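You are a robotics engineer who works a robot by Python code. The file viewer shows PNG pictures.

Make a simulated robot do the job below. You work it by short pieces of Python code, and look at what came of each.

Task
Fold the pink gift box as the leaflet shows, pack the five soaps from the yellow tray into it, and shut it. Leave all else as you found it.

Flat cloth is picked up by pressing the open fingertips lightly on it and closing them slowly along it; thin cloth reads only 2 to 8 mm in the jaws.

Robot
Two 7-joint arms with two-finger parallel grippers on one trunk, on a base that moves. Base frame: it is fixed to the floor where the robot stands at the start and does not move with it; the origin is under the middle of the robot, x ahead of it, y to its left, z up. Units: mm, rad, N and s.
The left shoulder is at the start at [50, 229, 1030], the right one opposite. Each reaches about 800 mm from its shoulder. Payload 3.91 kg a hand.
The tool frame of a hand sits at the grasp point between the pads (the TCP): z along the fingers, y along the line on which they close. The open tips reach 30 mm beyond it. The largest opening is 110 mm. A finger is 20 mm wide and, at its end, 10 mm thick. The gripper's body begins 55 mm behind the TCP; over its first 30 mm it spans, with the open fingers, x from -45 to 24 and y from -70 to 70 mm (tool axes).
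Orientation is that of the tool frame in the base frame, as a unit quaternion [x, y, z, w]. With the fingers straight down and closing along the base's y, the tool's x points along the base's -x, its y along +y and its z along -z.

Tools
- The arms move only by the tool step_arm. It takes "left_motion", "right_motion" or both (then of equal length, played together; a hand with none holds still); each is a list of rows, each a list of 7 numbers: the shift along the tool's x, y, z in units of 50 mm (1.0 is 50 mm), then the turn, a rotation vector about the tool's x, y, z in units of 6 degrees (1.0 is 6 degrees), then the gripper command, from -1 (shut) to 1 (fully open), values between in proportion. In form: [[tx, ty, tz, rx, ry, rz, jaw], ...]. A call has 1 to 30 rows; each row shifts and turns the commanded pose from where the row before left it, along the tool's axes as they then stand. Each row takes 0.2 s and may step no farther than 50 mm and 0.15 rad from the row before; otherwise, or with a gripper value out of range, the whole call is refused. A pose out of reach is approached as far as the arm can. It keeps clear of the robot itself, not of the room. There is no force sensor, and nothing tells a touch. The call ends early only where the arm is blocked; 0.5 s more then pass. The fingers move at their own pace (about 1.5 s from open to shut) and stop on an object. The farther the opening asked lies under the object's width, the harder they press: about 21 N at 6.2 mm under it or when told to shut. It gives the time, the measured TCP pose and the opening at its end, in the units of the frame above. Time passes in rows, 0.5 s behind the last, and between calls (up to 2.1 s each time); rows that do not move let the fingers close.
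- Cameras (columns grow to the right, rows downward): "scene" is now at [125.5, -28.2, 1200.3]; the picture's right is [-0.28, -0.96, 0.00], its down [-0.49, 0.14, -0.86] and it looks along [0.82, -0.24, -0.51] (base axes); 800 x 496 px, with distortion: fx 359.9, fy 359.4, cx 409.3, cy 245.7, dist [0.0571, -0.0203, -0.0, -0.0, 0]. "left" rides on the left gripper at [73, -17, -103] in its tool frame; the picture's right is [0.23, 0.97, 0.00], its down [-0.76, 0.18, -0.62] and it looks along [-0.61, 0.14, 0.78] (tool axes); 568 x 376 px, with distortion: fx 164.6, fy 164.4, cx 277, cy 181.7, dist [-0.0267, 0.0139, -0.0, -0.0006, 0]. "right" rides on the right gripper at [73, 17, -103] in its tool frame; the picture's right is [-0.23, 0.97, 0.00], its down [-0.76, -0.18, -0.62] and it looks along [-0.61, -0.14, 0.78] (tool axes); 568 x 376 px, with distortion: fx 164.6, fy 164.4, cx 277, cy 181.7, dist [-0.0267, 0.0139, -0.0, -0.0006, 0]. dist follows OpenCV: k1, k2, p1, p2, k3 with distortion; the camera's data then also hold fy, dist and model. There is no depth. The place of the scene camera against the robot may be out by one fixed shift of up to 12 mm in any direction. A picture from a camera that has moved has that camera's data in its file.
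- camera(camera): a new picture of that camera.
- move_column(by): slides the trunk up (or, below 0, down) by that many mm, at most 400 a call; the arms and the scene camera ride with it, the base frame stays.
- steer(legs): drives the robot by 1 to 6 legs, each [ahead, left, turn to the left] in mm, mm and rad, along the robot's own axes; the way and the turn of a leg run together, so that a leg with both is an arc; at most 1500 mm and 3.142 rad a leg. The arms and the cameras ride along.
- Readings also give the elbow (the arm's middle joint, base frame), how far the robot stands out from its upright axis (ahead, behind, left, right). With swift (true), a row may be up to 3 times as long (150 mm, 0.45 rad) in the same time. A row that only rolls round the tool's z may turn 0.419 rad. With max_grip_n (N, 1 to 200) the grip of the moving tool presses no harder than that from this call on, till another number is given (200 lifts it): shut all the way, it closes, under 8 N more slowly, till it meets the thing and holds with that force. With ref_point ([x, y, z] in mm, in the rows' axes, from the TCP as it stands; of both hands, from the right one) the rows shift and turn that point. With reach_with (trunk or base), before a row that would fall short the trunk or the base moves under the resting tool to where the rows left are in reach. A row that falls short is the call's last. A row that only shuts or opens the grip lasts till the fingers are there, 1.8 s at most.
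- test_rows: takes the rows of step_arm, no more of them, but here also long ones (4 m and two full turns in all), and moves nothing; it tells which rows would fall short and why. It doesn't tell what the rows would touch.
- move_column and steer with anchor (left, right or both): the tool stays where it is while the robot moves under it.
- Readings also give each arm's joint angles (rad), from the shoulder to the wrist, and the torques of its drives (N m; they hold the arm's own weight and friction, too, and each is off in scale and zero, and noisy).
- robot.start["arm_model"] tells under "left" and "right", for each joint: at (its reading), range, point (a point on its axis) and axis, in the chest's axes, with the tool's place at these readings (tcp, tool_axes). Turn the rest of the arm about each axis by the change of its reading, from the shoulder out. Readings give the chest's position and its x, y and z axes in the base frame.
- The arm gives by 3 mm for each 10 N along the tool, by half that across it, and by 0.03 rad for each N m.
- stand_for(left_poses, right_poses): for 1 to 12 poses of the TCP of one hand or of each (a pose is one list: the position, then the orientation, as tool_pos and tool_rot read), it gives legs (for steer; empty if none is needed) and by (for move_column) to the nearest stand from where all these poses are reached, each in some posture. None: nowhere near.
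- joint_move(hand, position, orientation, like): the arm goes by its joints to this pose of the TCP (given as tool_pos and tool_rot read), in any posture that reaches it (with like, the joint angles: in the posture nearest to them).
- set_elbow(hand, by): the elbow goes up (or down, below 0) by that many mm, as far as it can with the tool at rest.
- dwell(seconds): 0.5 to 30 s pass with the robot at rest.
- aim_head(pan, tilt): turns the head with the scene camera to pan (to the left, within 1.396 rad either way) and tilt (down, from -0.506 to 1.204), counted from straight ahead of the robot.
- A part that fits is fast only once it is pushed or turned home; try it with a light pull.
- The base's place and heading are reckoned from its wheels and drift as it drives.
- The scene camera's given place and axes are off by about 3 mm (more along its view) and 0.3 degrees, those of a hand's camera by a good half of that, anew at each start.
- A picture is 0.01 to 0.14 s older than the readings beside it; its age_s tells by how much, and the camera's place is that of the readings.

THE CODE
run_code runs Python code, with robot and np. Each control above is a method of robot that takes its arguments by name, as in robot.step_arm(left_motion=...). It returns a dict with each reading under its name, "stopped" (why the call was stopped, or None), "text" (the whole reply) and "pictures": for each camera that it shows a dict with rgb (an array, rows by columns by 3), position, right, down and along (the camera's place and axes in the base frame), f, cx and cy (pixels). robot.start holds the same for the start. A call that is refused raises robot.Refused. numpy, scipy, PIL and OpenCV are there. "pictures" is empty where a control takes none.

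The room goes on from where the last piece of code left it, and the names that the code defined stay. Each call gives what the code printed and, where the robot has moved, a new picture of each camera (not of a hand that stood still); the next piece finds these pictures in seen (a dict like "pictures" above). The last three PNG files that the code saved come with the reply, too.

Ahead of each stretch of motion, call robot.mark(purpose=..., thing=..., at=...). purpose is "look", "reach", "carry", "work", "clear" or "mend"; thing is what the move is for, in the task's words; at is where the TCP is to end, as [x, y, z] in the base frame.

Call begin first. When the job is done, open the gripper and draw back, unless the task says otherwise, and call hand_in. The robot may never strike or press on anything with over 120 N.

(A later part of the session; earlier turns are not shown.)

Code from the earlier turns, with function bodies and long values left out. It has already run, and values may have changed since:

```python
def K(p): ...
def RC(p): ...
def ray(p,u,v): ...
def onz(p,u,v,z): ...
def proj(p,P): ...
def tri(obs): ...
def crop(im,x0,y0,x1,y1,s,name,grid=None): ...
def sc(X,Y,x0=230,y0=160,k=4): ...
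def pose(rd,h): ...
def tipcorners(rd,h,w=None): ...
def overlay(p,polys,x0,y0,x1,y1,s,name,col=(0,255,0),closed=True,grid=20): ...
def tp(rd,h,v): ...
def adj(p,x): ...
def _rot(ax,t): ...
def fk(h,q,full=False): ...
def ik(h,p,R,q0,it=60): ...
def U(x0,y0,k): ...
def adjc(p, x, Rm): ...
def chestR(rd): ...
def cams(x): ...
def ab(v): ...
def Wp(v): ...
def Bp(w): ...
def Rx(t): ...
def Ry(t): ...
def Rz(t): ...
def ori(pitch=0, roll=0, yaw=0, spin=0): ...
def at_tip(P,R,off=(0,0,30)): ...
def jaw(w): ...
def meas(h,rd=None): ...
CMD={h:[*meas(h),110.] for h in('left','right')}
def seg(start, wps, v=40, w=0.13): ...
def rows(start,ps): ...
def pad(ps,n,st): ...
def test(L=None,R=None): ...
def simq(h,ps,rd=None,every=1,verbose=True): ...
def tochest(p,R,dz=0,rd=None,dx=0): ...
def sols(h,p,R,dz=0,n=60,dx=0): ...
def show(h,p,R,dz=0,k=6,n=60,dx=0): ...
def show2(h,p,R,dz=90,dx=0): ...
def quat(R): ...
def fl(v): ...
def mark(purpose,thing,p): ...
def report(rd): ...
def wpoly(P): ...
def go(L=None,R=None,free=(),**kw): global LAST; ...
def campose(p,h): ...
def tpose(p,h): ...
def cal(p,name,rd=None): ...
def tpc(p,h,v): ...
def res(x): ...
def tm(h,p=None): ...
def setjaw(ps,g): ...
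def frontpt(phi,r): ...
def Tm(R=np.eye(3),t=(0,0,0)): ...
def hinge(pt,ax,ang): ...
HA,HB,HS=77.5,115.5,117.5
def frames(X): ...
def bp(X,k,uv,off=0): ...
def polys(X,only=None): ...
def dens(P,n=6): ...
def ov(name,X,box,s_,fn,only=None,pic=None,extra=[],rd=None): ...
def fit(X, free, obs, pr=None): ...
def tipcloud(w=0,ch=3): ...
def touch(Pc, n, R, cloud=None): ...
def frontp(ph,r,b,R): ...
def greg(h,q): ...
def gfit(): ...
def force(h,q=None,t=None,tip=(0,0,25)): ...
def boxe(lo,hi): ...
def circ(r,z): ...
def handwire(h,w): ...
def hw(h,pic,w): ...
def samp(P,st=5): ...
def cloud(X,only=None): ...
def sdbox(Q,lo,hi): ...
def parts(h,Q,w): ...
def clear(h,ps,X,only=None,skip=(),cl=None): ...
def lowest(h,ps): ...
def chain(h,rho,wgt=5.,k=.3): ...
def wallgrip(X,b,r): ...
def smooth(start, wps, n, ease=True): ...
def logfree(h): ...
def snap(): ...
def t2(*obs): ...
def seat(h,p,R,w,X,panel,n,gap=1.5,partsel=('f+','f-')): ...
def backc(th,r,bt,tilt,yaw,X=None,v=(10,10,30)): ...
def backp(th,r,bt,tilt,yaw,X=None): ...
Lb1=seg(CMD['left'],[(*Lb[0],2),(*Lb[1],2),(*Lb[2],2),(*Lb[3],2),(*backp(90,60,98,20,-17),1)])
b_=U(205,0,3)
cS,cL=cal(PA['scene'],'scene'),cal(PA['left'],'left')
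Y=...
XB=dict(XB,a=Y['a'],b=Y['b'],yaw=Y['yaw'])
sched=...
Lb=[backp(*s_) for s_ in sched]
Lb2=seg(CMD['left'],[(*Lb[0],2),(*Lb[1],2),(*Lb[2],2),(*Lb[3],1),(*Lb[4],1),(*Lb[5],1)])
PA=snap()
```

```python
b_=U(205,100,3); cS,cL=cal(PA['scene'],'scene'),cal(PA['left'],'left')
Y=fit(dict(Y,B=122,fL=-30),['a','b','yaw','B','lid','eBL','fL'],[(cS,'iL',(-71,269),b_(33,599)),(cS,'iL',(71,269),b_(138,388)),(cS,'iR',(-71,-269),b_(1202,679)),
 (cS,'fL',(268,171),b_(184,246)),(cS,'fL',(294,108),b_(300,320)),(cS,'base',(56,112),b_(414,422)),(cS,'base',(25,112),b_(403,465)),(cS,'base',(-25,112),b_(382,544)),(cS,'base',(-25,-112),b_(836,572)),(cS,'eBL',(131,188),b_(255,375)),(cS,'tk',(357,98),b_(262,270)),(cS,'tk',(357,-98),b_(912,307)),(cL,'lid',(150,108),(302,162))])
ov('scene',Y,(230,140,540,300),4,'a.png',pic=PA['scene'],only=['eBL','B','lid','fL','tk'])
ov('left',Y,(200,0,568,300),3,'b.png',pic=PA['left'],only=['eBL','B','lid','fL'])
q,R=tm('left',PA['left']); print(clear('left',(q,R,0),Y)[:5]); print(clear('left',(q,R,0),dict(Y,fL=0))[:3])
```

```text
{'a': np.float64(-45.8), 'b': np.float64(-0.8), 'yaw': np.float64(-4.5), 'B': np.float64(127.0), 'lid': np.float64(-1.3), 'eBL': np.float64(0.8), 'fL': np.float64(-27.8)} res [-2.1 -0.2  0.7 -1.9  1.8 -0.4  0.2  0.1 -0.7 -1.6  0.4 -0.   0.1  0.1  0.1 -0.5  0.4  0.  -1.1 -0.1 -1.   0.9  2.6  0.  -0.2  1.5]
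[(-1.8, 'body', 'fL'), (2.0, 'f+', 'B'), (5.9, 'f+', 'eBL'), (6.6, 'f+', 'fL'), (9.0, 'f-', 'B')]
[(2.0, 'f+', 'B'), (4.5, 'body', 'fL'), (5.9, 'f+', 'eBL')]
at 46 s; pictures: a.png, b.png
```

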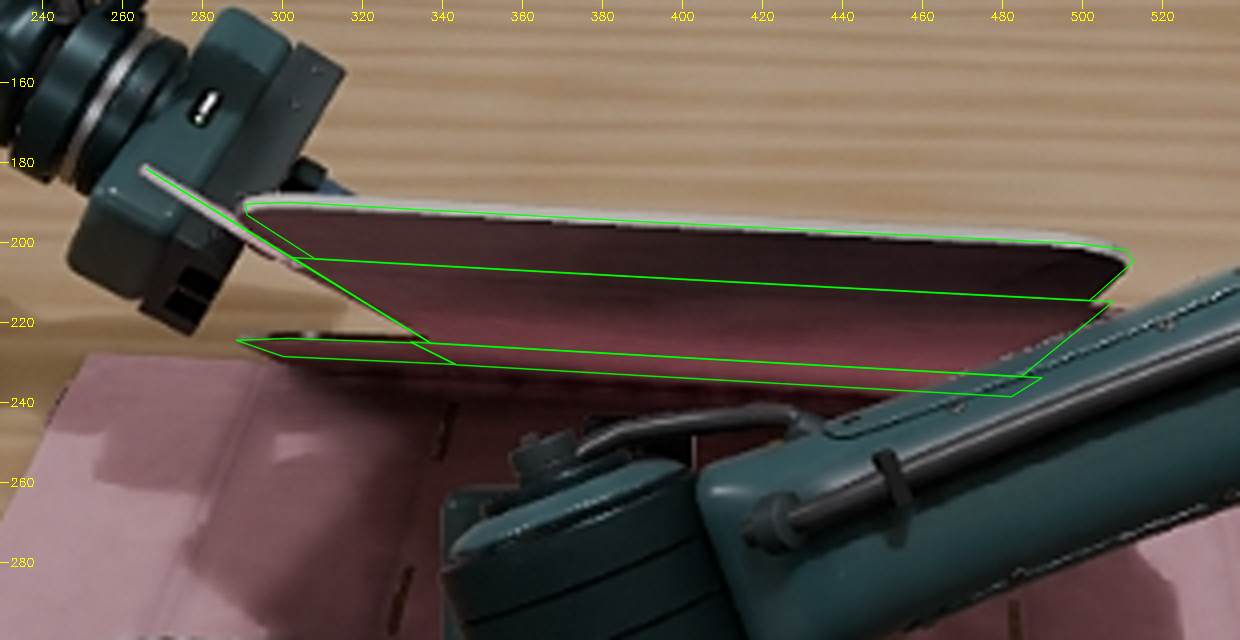

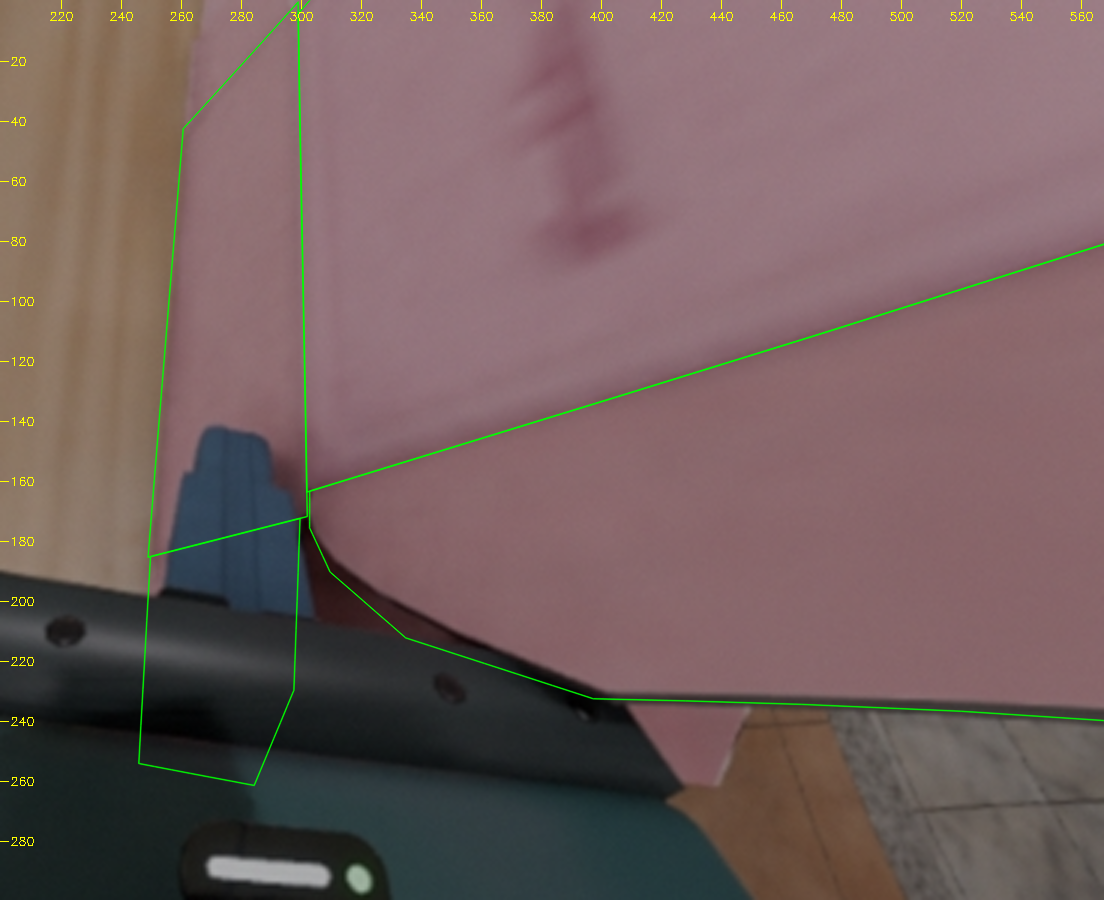

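```python
XB=dict(XB,a=Y['a'],b=Y['b'],yaw=Y['yaw'],z=2)
c1=backp(131,56,101,31,-11); c2=backp(137,56,101,31,-10)
print(CMD['left'][0].round(1),c1[0].round(1),c2[0].round(1))
for f_ in(-28,-14,0): print(f_,clear('left',c1,dict(XB,B=128,fL=f_),['fL'])[:1],clear('left',c2,dict(XB,B=134,fL=f_),['fL'])[:1])
Lp=seg(CMD['left'],[(*c1,2),(*c2,2)])
mark("mend","pink gift box: free the lid flap, finish the back wall",c2[0])
rd=go(L=Lp); print(force('right'),force('left'))
PA=snap()
crop(PA['scene'],205,100,625,400,3,'b.png',20)
```

```text
[ 18.8 112.2  67.2] [ 17.1 121.2  68. ] [ 11.  121.7  64.2]
-28 [(2.5, 'f+', 'fL')] [(3.1, 'f+', 'fL')]
-14 [(-0.1, 'body', 'fL')] [(0.7, 'body', 'fL')]
0 [(6.6, 'body', 'fL')] [(8.0, 'f+', 'fL')]
t 46.8 stopped None
left tcp [ 13.3 121.4  68.6] err [ 2.3 -0.3  4.3] rot [-1.  -0.7 -0.1] w 0.0 q [ 1.11  0.74 -1.29  1.31 -0.84  1.19 -1.5 ] tau [10.17, 1.99, 4.7, 5.89, 0.99, 1.43, 0.06]
right tcp [-73.8  21.4  30.6] err [-1.9 -0.6  9.3] rot [-0.  -1.1 -0. ] w 0.2 q [ 1.38  0.16 -1.87  1.95  0.57 -1.59  1.93] tau [4.53, 0.25, 0.21, -0.92, 1.41, 1.31, -0.02]
[  5.7   3.9 -23.1] [-7.3  1.1 -0.1]
at 47 s; pictures: scene, left, b.png
```

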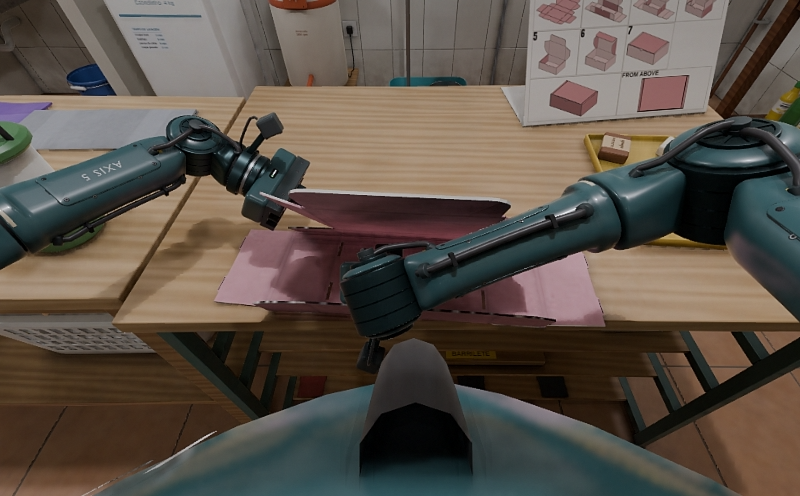

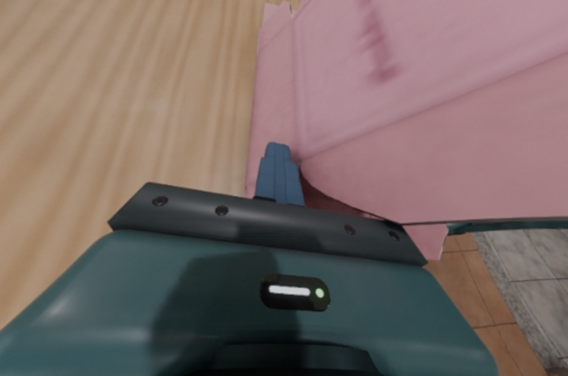

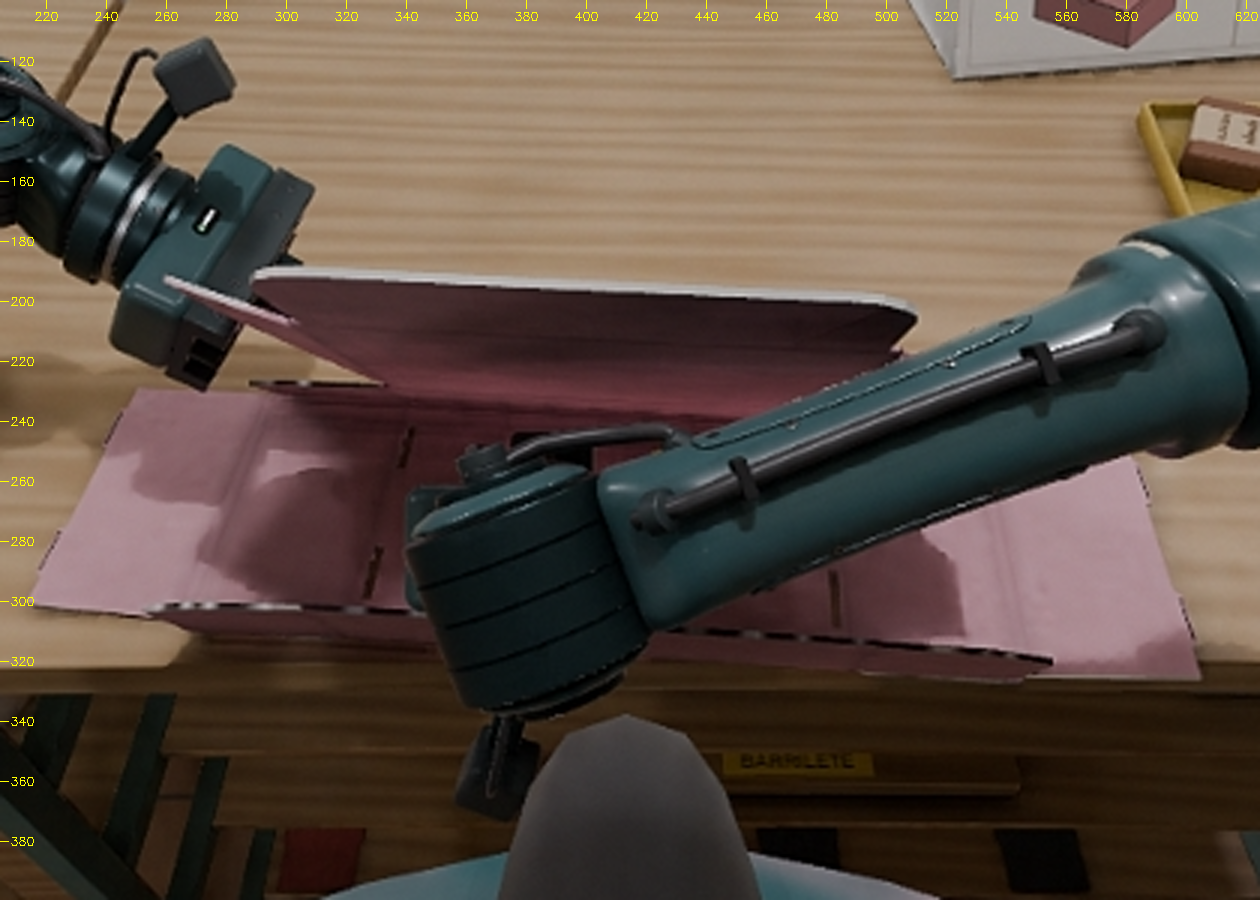

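```python
XB=dict(XB,a=-47,b=-0.5,yaw=-4.1)
sched=[(130,55,105,26,-13),(119,55,105,21,-16),(105,55,105,18,-18),(90,54,105,18,-18),(76,52,105,19,-18),(64,50,106,21,-16),(54,48,110,24,-14)]
Lb=[backp(*s_) for s_ in sched]
for s_,p in zip(sched,Lb): print(s_[0],p[0].round(),[clear('left',p,dict(XB,B=max(s_[0],62),fL=f_),['fL'])[0] for f_ in(-14,0)],clear('left',p,dict(XB,B=max(s_[0],62)),['eBL'])[0],lowest('left',p)['body'])
Lp=seg(CMD['left'],[(*p,1) for p in Lb]); print(len(Lp))
mark("clear","pink gift box: back wall",Lp[-1][0])
rd=go(L=Lp); print(force('right'),force('left'))
PA=snap()
crop(PA['scene'],205,30,625,340,4,'b.png',20)
```

```text
130 [ 19. 127.  66.] [(10.7, 'f+', 'fL'), (12.4, 'f+', 'fL')] (2.6, 'f+', 'eBL') 53
119 [ 30. 127.  67.] [(8.1, 'f+', 'fL'), (10.3, 'f+', 'fL')] (2.1, 'f+', 'eBL') 47
105 [ 44. 126.  68.] [(6.2, 'f+', 'fL'), (8.1, 'f+', 'fL')] (2.7, 'f+', 'eBL') 44
90 [ 58. 125.  65.] [(8.3, 'f+', 'fL'), (8.5, 'f+', 'fL')] (1.2, 'f+', 'eBL') 42
76 [ 72. 124.  59.] [(10.8, 'f+', 'fL'), (11.9, 'f+', 'fL')] (0.3, 'f+', 'eBL') 37
64 [ 81. 124.  51.] [(12.0, 'f+', 'fL'), (9.8, 'cam', 'fL')] (-1.9, 'f+', 'eBL') 31
54 [ 86. 127.  44.] [(17.1, 'body', 'fL'), (9.2, 'cam', 'fL')] (2.1, 'f+', 'eBL') 28
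7
t 49.3 stopped None
left tcp [ 84.9 128.2  43.2] err [-0.9  0.9 -0.5] rot [-0.3 -0.2 -0.3] w 0.0 q [ 1.19  0.31 -1.26  0.4  -0.76  1.62 -1.88] tau [15.18, -0.01, 3.14, 3.51, 1.01, 0.35, -0.19]
right tcp [-73.6  21.2  31.8] err [-1.7 -0.8 10.5] rot [-0.  -1.1 -0. ] w 0.2 q [ 1.38  0.16 -1.87  1.94  0.57 -1.59  1.93] tau [4.43, 0.28, 0.15, -0.71, 1.4, 1.32, -0.05]
[  5.5   3.9 -22.9] [-0.6 -0.2  0.2]
at 49 s; pictures: scene, left, b.png
```

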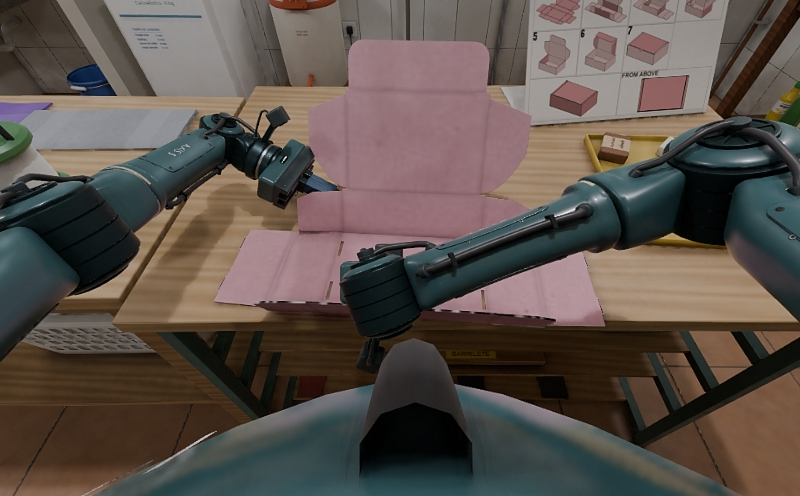

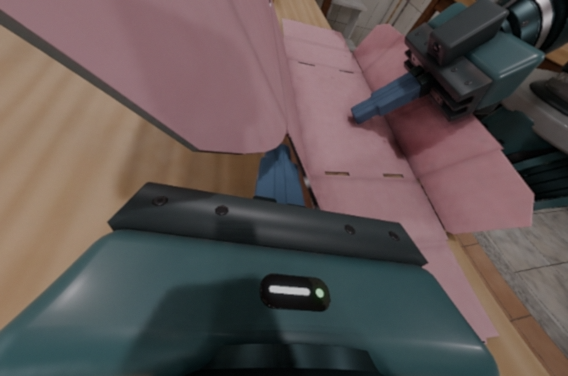

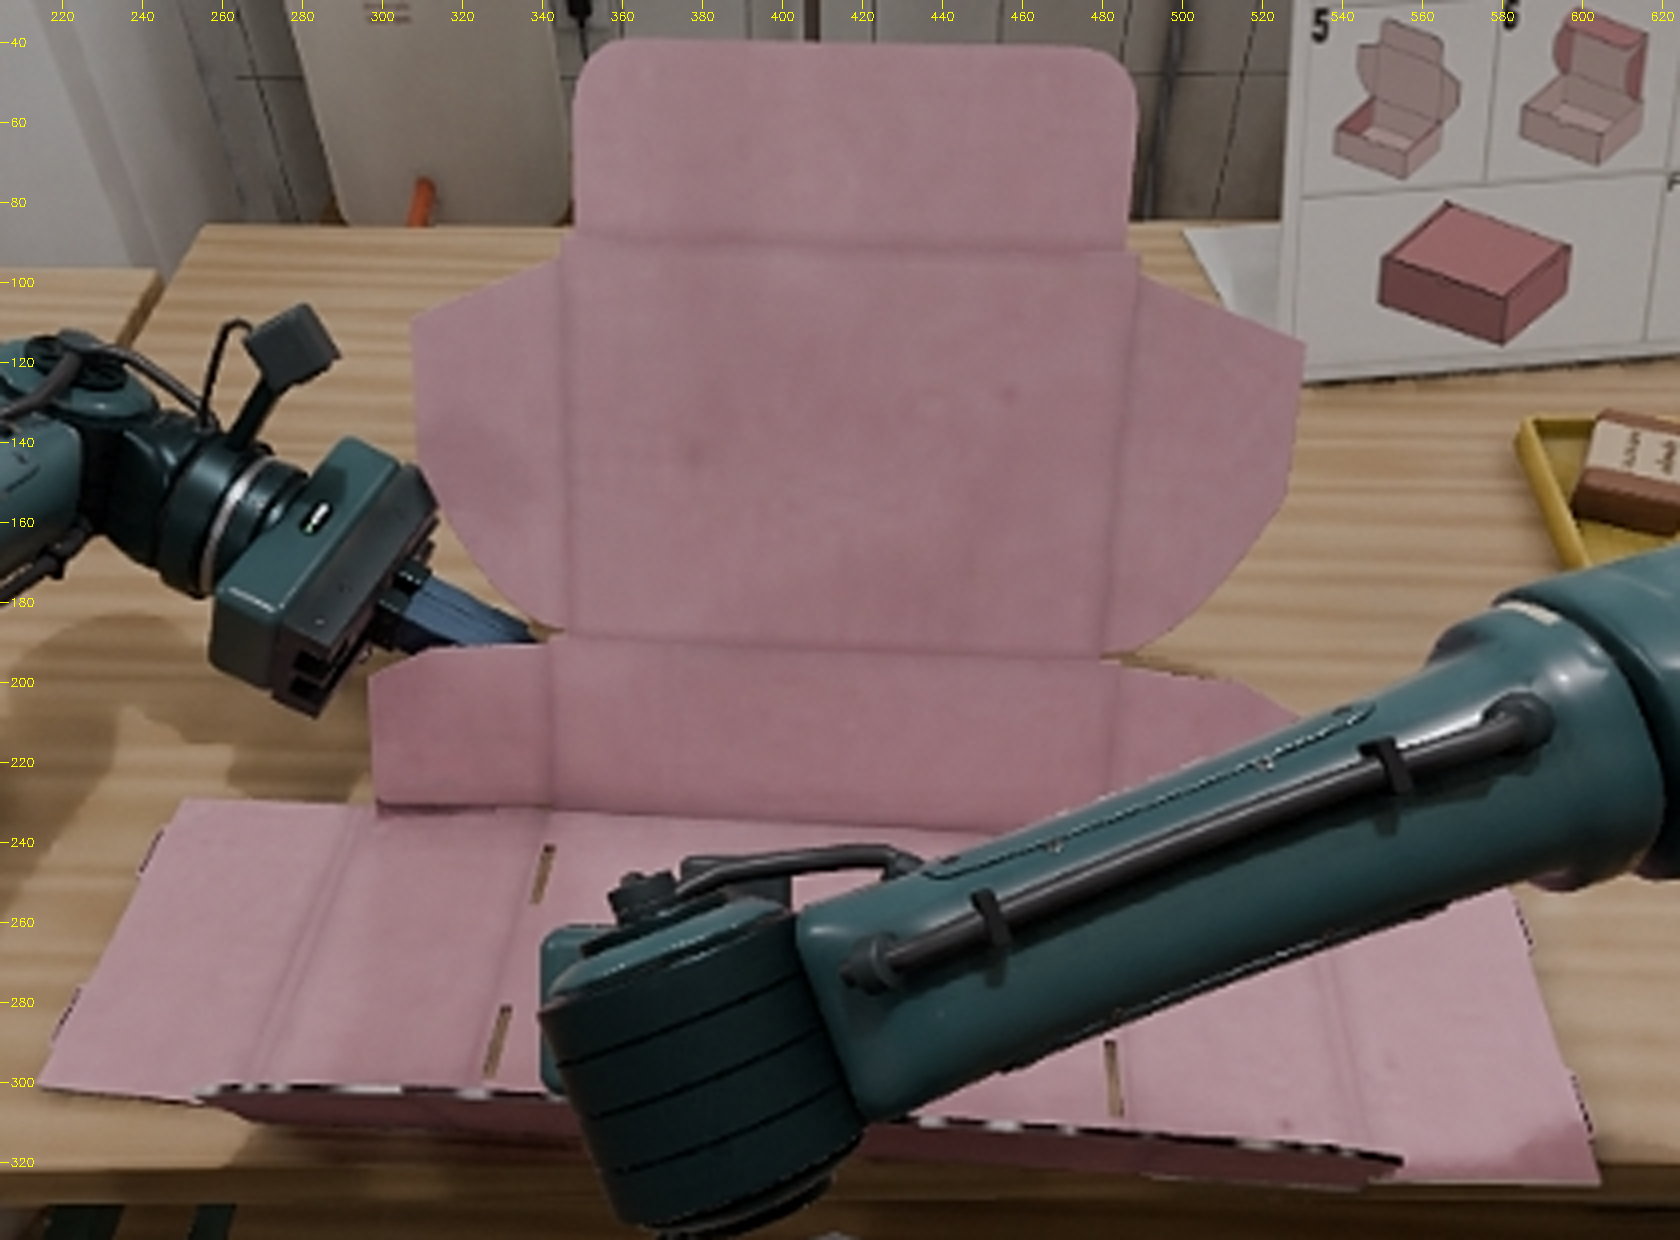

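```python
b_=U(205,30,4); cS,cL=cal(PA['scene'],'scene'),cal(PA['left'],'left')
Y=fit(dict(Y,B=62,fL=-12,F=70),['a','b','yaw','B','lid','eBL','fL','F'],[(cS,'iL',(-71,269),b_(37,1086)),(cS,'iL',(71,269),b_(183,799)),(cS,'iR',(-71,-269),b_(1601,1183)),
 (cS,'fL',(268,171),b_(411,321)),(cS,'fL',(215,171),b_(418,447)),(cS,'fR',(268,-171),b_(1305,345)),(cS,'lid',(298,108),b_(562,236)),(cS,'lid',(298,-108),b_(1140,255)),(cS,'lid',(150,108),b_(567,630)),(cS,'lid',(150,-108),b_(1102,654)),
 (cS,'base',(56,112),b_(550,845)),(cS,'base',(25,112),b_(535,903)),(cS,'base',(-25,112),b_(506,1005)),(cS,'base',(-56,112),b_(488,1078)),(cS,'base',(-25,-112),b_(1111,1040)),(cS,'base',(-56,-112),b_(1117,1115)),(cS,'eBL',(131,188),b_(368,677)),(cS,'eBL',(144.5,163),b_(429,647)),
 (cS,'eFL',(-131,188),b_(197,1097)),(cS,'eFR',(-131,-188),b_(1401,1161)),(cL,'eFL',(-131,188),(532,222)),(cL,'iL',(-71,269),(497,336))])
ov('left',Y,(100,0,568,376),2.5 if 0 else 3,'a.png',pic=PA['left']);
```

```text
{'a': np.float64(-44.3), 'b': np.float64(-1.1), 'yaw': np.float64(-3.9), 'B': np.float64(56.4), 'lid': np.float64(-0.9), 'eBL': np.float64(20.7), 'fL': np.float64(-6.6), 'F': np.float64(66.2)} res [ 0.1 -0.9  0.4 -1.4  1.8 -2.7  0.2 -1.1 -0.1  2.9  0.1 -0.4  1.1 -0.1  0.7 -0.6  0.8  0.5  1.   0.2  0.7 -0.5  0.7 -0.5  1.3 -0.4  1.2 -1.   1.4 -0.7  1.4
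 -1.1 -0.5  0.3  0.5 -0.7 -0.6 -1.3  3.3  0.7  1.3  4.   4.1  0. ]
at 49 s; pictures: a.png
```

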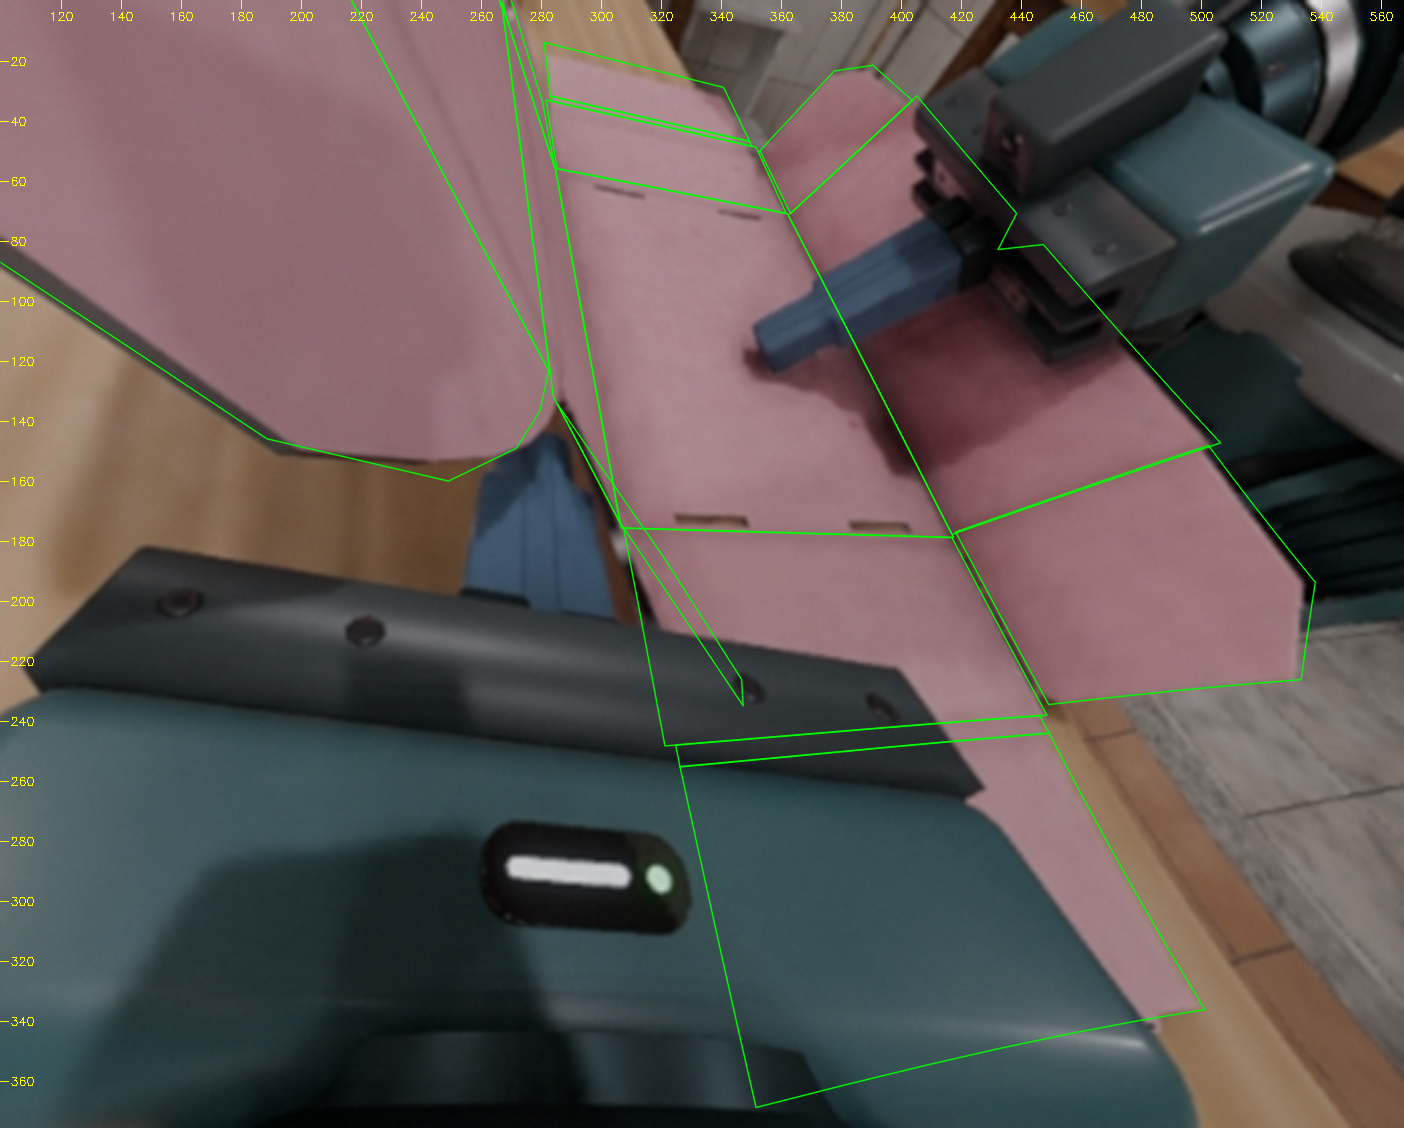

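```python
XB=dict(XB,a=-45.5,b=-0.8,yaw=-4.0,z=2.5,B=58,F=68,eBL=18,fL=-7)
def earp(h,X,ear,eps,dth,d,hh,tilt,yaw=0):
    sg=1 if ear[2]=='L' else -1; w=ear[1]; Xe=dict(X,**{ear:eps,w:X[w]+dth}); T=frames(Xe)[ear]
    R=ori(roll=-sg*(90-tilt),yaw=X['yaw']+yaw,spin=90*sg); n=T[:3,2]
    p=at_tip((T@[(HA+hh)*(1 if w=='B' else -1),sg*(HB+d),-10,1])[:3],R)
    return (seat(h,p,R,0,Xe,ear,n,gap=2.6),R,0),Xe
def earsweep(h,X,ear,sched): return [earp(h,X,ear,*s_) for s_ in sched]
E1=earsweep('left',XB,'eBL',[(14,0,34,40,27,-8),(24,5,48,36,29,-3),(44,8,50,32,30,0),(66,5,50,30,30,0),(88,1,50,30,30,0),(108,-3,51,30,30,0),(126,-5,52,30,30,0),(140,-6,53,30,30,0)])
E1b=earsweep('left',XB,'eBL',[(118,-4,54,30,30,0),(90,-1,56,30,30,0),(62,0,58,30,30,0)])
X2=dict(XB,eBL=68)
E2=earsweep('left',X2,'eFL',[(-14,0,50,34,30,4),(4,4,50,33,30,4),(24,9,50,32,30,2),(44,8,50,31,30,0),(66,5,50,30,30,0),(88,1,50,30,30,0),(108,-3,51,30,30,0),(126,-5,52,30,30,0),(140,-6,53,30,30,0)])
E2b=earsweep('left',X2,'eFL',[(118,-4,54,30,30,0),(90,-1,56,30,30,0),(62,0,58,30,30,0)])
qR,RR=tm('right',PA['right'])
for p,Xe in E1+E1b+E2+E2b:
    print(p[0].round(),[t for t in clear('left',p,Xe) if not(t[1][0]=='f' and t[2][0]=='e')][:2],lowest('left',p),clear('right',(qR,RR,0),Xe,['eFL','eBL','F'])[:1])
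```

```text
[ 77. 170.  45.] [(29.0, 'f+', 'oL'), (33.2, 'f+', 'B')] {'body': 33, 'cam': 143, 'wrist': 79, 'tip': np.float64(22.5)} [(4.7, 'body', 'F')]
[ 59. 184.  51.] [(25.8, 'f+', 'oL'), (28.8, 'f-', 'oL')] {'body': 42, 'cam': 151, 'wrist': 91, 'tip': np.float64(28.1)} [(4.7, 'body', 'F')]
[ 36. 182.  56.] [(30.3, 'f+', 'oL'), (30.3, 'f-', 'oL')] {'body': 48, 'cam': 157, 'wrist': 99, 'tip': np.float64(32.8)} [(4.7, 'body', 'F')]
[ 21. 168.  63.] [(36.6, 'f+', 'oL'), (36.6, 'f-', 'oL')] {'body': 55, 'cam': 164, 'wrist': 106, 'tip': np.float64(39.1)} [(4.7, 'body', 'F')]
[ 15. 146.  69.] [(39.4, 'f-', 'B'), (42.7, 'f+', 'oL')] {'body': 61, 'cam': 170, 'wrist': 112, 'tip': np.float64(45.2)} [(4.7, 'body', 'F')]
[ 17. 129.  71.] [(37.9, 'f-', 'B'), (42.9, 'body', 'fL')] {'body': 63, 'cam': 172, 'wrist': 114, 'tip': np.float64(47.7)} [(4.7, 'body', 'F')]
[ 21. 112.  70.] [(33.6, 'f-', 'B'), (34.0, 'body', 'fL')] {'body': 62, 'cam': 170, 'wrist': 113, 'tip': np.float64(45.9)} [(4.7, 'body', 'F')]
[ 26. 101.  66.] [(24.9, 'body', 'fL'), (27.6, 'f-', 'B')] {'body': 58, 'cam': 167, 'wrist': 109, 'tip': np.float64(42.6)} [(4.7, 'body', 'F')]
[ 17. 118.  72.] [(38.3, 'f-', 'B'), (39.6, 'body', 'fL')] {'body': 64, 'cam': 173, 'wrist': 115, 'tip': np.float64(48.3)} [(4.7, 'body', 'F')]
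[ 12. 145.  73.] [(44.7, 'f-', 'B'), (47.0, 'f+', 'oL')] {'body': 65, 'cam': 174, 'wrist': 116, 'tip': np.float64(49.5)} [(4.7, 'body', 'F')]
[ 22. 174.  67.] [(40.9, 'f+', 'oL'), (40.9, 'f-', 'oL')] {'body': 59, 'cam': 168, 'wrist': 110, 'tip': np.float64(43.4)} [(4.7, 'body', 'F')]
[-164.  190.   33.] [(38.1, 'body', 'iL'), (43.5, 'f-', 'oL')] {'body': 25, 'cam': 134, 'wrist': 76, 'tip': np.float64(9.6)} [(4.7, 'body', 'F')]
[-138.  199.   43.] [(25.2, 'f-', 'oL'), (33.1, 'f-', 'sL')] {'body': 35, 'cam': 144, 'wrist': 86, 'tip': np.float64(19.8)} [(0.1, 'body', 'F')]
[-111.  197.   50.] [(24.1, 'f-', 'oL'), (24.2, 'f+', 'oL')] {'body': 42, 'cam': 151, 'wrist': 93, 'tip': np.float64(26.6)} [(-5.3, 'body', 'F')]
[-93. 190.  54.] [(27.5, 'f+', 'oL'), (27.5, 'f-', 'oL')] {'body': 46, 'cam': 154, 'wrist': 97, 'tip': np.float64(29.9)} [(-4.3, 'body', 'F')]
[-81. 175.  58.] [(32.0, 'f+', 'oL'), (32.0, 'f-', 'oL')] {'body': 50, 'cam': 159, 'wrist': 101, 'tip': np.float64(34.5)} [(-1.1, 'body', 'F')]
[-77. 153.  63.] [(37.2, 'f+', 'oL'), (37.2, 'f-', 'oL')] {'body': 55, 'cam': 164, 'wrist': 106, 'tip': np.float64(39.7)} [(3.5, 'body', 'F')]
[-80. 135.  66.] [(38.3, 'f+', 'F'), (40.1, 'f+', 'base')] {'body': 58, 'cam': 167, 'wrist': 109, 'tip': np.float64(42.6)} [(8.3, 'body', 'F')]
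[-86. 121.  66.] [(34.6, 'f+', 'F'), (39.6, 'f+', 'base')] {'body': 58, 'cam': 167, 'wrist': 109, 'tip': np.float64(42.1)} [(4.9, 'body', 'eFL')]
[-93. 110.  63.] [(28.2, 'f+', 'F'), (37.0, 'f-', 'F')] {'body': 55, 'cam': 164, 'wrist': 106, 'tip': np.float64(39.6)} [(-3.4, 'body', 'eFL')]
[-81. 126.  67.] [(39.1, 'f+', 'F'), (41.0, 'f+', 'base')] {'body': 59, 'cam': 168, 'wrist': 110, 'tip': np.float64(43.5)} [(9.5, 'body', 'F')]
[-73. 151.  67.] [(40.8, 'f+', 'oL'), (40.8, 'f-', 'oL')] {'body': 59, 'cam': 168, 'wrist': 110, 'tip': np.float64(43.3)} [(5.9, 'body', 'F')]
[-79. 182.  62.] [(36.2, 'f+', 'oL'), (36.2, 'f-', 'oL')] {'body': 54, 'cam': 163, 'wrist': 105, 'tip': np.float64(38.7)} [(4.7, 'body', 'F')]
at 49 s; pictures: none, as the robot has not moved
```

```python
def chainp(start,poses,n=1): return seg(start,[(*p,n) for p in poses])
Lp=chainp(CMD['left'],[p for p,_ in E1]+[E1[-1][0]])
mark("work","pink gift box: back-left ear",Lp[-1][0]); test(L=Lp)
rd=go(L=Lp); print(force('left'))
PB=snap()
Lp=chainp(CMD['left'],[p for p,_ in E1b]); Re=E1b[-1][0][1]
Lp+=smooth(Lp[-1],[(np.array([5,212,60.]),Re,0),(np.array([-90,240,50.]),Re,0),(np.array([-160,226,38.]),E2[0][0][1],0),E2[0][0]],8,ease=False)
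print([clear('left',p,X2)[0] for p in Lp[3:]])
mark("reach","pink gift box: front-left ear",Lp[-1][0]); test(L=Lp)
rd=go(L=Lp,free=['left']); logfree('left')
PA=snap()
ov('scene',E1[-1][1],(250,150,450,330),5,'a.png',pic=PB['scene'],only=['eBL','B']);
ov('scene',X2,(250,150,450,330),5,'b.png',pic=PA['scene'],only=['eBL','B','eFL','lid']);
```

```text
left 9 every row is in reach
t 51.3 stopped None
left tcp [ 24.3 101.1  63.7] err [-1.3  0.2 -2.6] rot [-0.1 -0.3 -0. ] w 0.0 q [ 1.11  0.72 -1.31  1.34 -0.85  1.05 -1.42] tau [11.35, 1.09, 5.91, 4.56, 0.85, -0.19, -0.17]
right tcp [-73.6  21.2  31.8] err [-1.7 -0.8 10.5] rot [-0.  -1.1 -0. ] w 0.2 q [ 1.38  0.16 -1.87  1.94  0.57 -1.59  1.94] tau [4.28, 0.25, 0.08, -0.8, 1.38, 1.36, -0.05]
[-0.2 -1.8 -1.1]
[(35.4, 'f+', 'oL'), (31.5, 'f+', 'iL'), (28.6, 'f+', 'iL'), (25.7, 'f+', 'iL'), (17.2, 'f+', 'eFL'), (13.7, 'f-', 'eFL'), (26.1, 'f-', 'eFL'), (19.5, 'f-', 'eFL')]
left 11 every row is in reach
t 53.9 stopped None
left tcp [-163.5  190.5   32.8] err [ 0.1  0.2 -0.5] rot [-0.1 -0.1  0.1] w 0.0 q [ 0.74  1.35 -1.29  2.02 -0.75  0.77 -1.62] tau [6.16, 6.3, 5.0, 4.24, 0.81, 0.15, -0.22]
right tcp [-73.5  21.2  31.8] err [-1.6 -0.8 10.5] rot [ 0.1 -1.1  0. ] w 0.2 q [ 1.38  0.16 -1.87  1.94  0.57 -1.59  1.94] tau [4.24, 0.54, -0.08, -0.67, 1.37, 1.46, -0.07]
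at 54 s; pictures: scene, left, a.png, b.png
```

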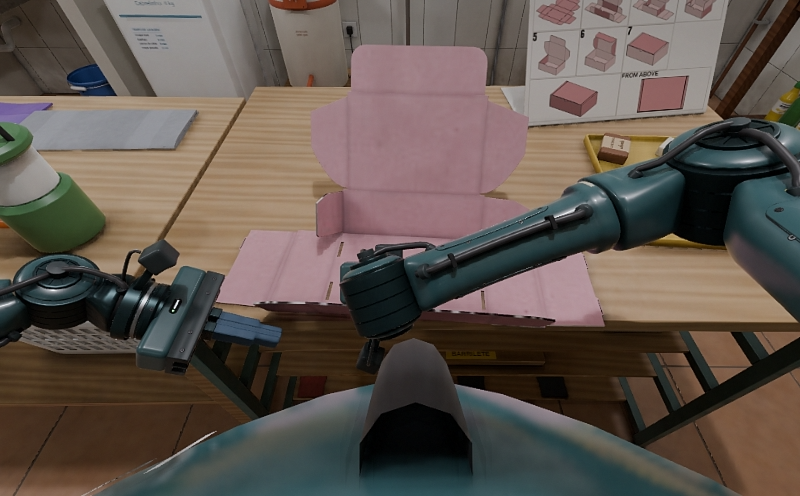

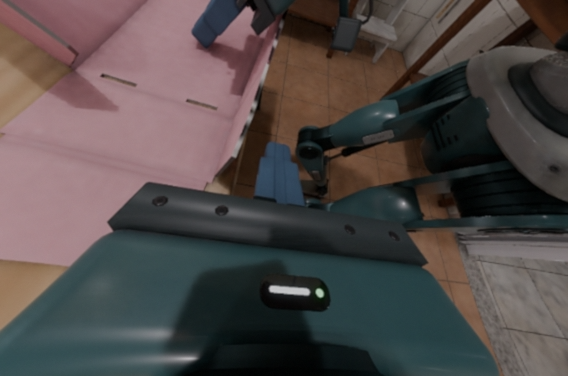

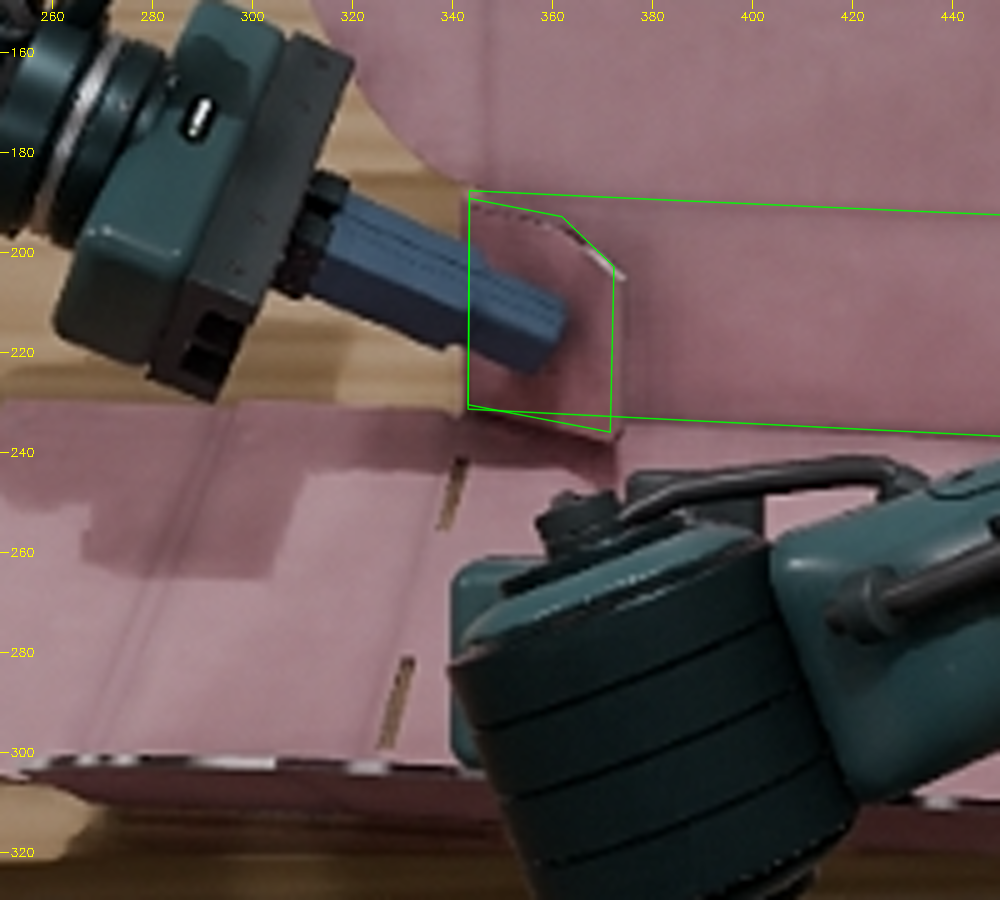

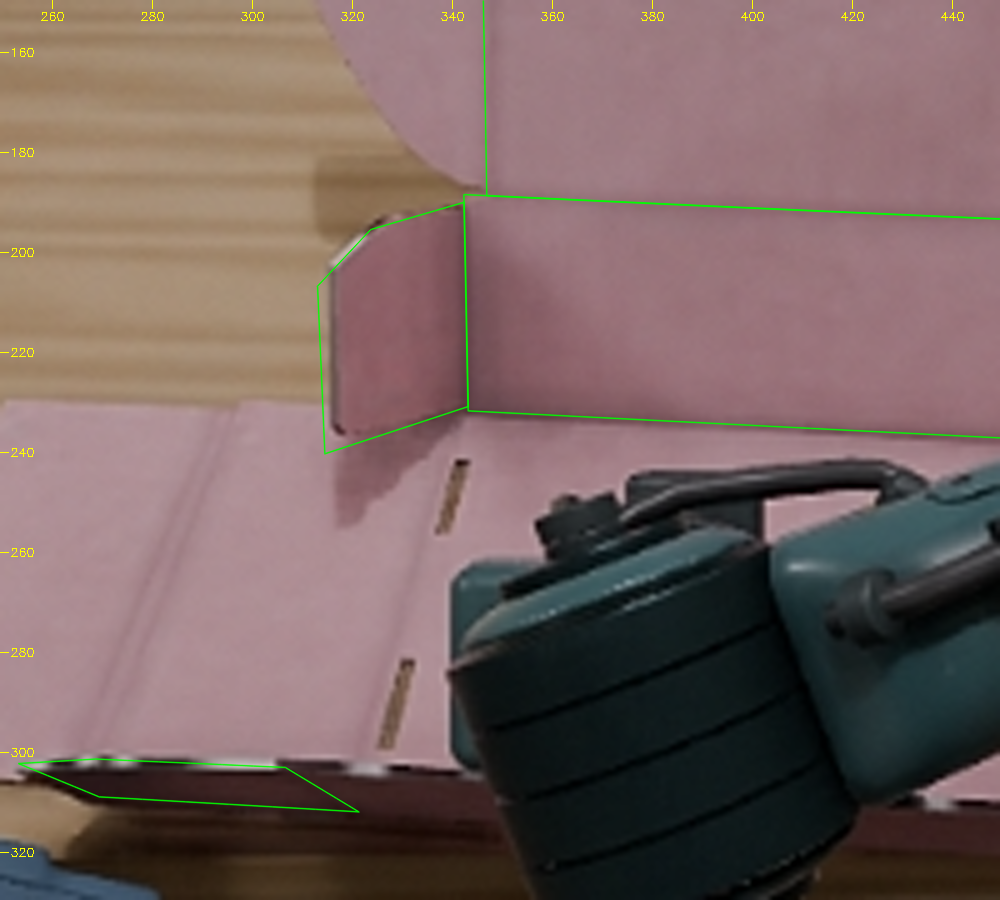

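```python
X2=dict(X2,B=54,eBL=70,F=67)
E2=earsweep('left',X2,'eFL',[(2,3,50,33,30,4),(22,5,50,32,30,2),(44,5,50,31,30,0),(66,4,50,30,30,0),(88,2,50,30,30,0),(108,0,51,30,30,0),(125,-1,52,30,30,0),(138,-1,52,30,30,0)])
E2b=earsweep('left',X2,'eFL',[(118,-2,54,30,30,0),(90,-1,56,30,30,0),(60,0,58,30,30,0)])
Lp=chainp(CMD['left'],[p for p,_ in E2]+[E2[-1][0]])
mark("work","pink gift box: front-left ear",Lp[-1][0]); test(L=Lp)
rd=go(L=Lp); print(force('left'))
PB=snap()
Lp=chainp(CMD['left'],[p for p,_ in E2b]); Lp+=seg(Lp[-1],[(Lp[-1][0]+[0,18,22],Lp[-1][1],0)])
mark("clear","pink gift box: front-left ear",Lp[-1][0])
rd=go(L=Lp,free=['left']); logfree('left')
PA=snap(); X2['eFL']=69
ov('left',E2[-1][1],(150,0,500,240),4,'a.png',pic=PB['left'],only=['eFL','F']);
ov('left',X2,(50,0,500,240),3,'b.png',pic=PA['left'],only=['eBL','B','eFL','F','base']);
```

```text
left 9 every row is in reach
t 56.1 stopped None
left tcp [-87.9 112.6  61.2] err [ 1.1  0.6 -0.9] rot [-0.  -0.2 -0.1] w 0.0 q [ 1.    1.03 -1.34  1.85 -0.91  0.84 -1.32] tau [8.65, 2.72, 5.99, 4.66, 0.79, -0.28, -0.07]
right tcp [-73.5  21.2  31.8] err [-1.6 -0.8 10.5] rot [ 0.  -1.1 -0.1] w 0.2 q [ 1.38  0.16 -1.87  1.94  0.57 -1.59  1.93] tau [4.52, 0.38, 0.12, -0.7, 1.45, 1.29, -0.06]
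[-0.1 -1.5 -0.4]
t 57.2 stopped None
left tcp [-81.  202.4  83.9] err [ 0.5  0.8 -0.4] rot [ 0.  -0.2  0.2] w 0.0 q [ 0.97  1.19 -1.24  1.76 -0.76  1.06 -1.49] tau [8.64, 3.34, 5.99, 3.33, 0.89, 0.06, -0.12]
right tcp [-73.5  21.2  31.8] err [-1.6 -0.8 10.5] rot [ 0.  -1.1 -0.1] w 0.2 q [ 1.38  0.16 -1.87  1.94  0.57 -1.59  1.93] tau [4.62, 0.46, 0.14, -0.55, 1.52, 1.18, -0.03]
at 57 s; pictures: scene, left, a.png, b.png
```

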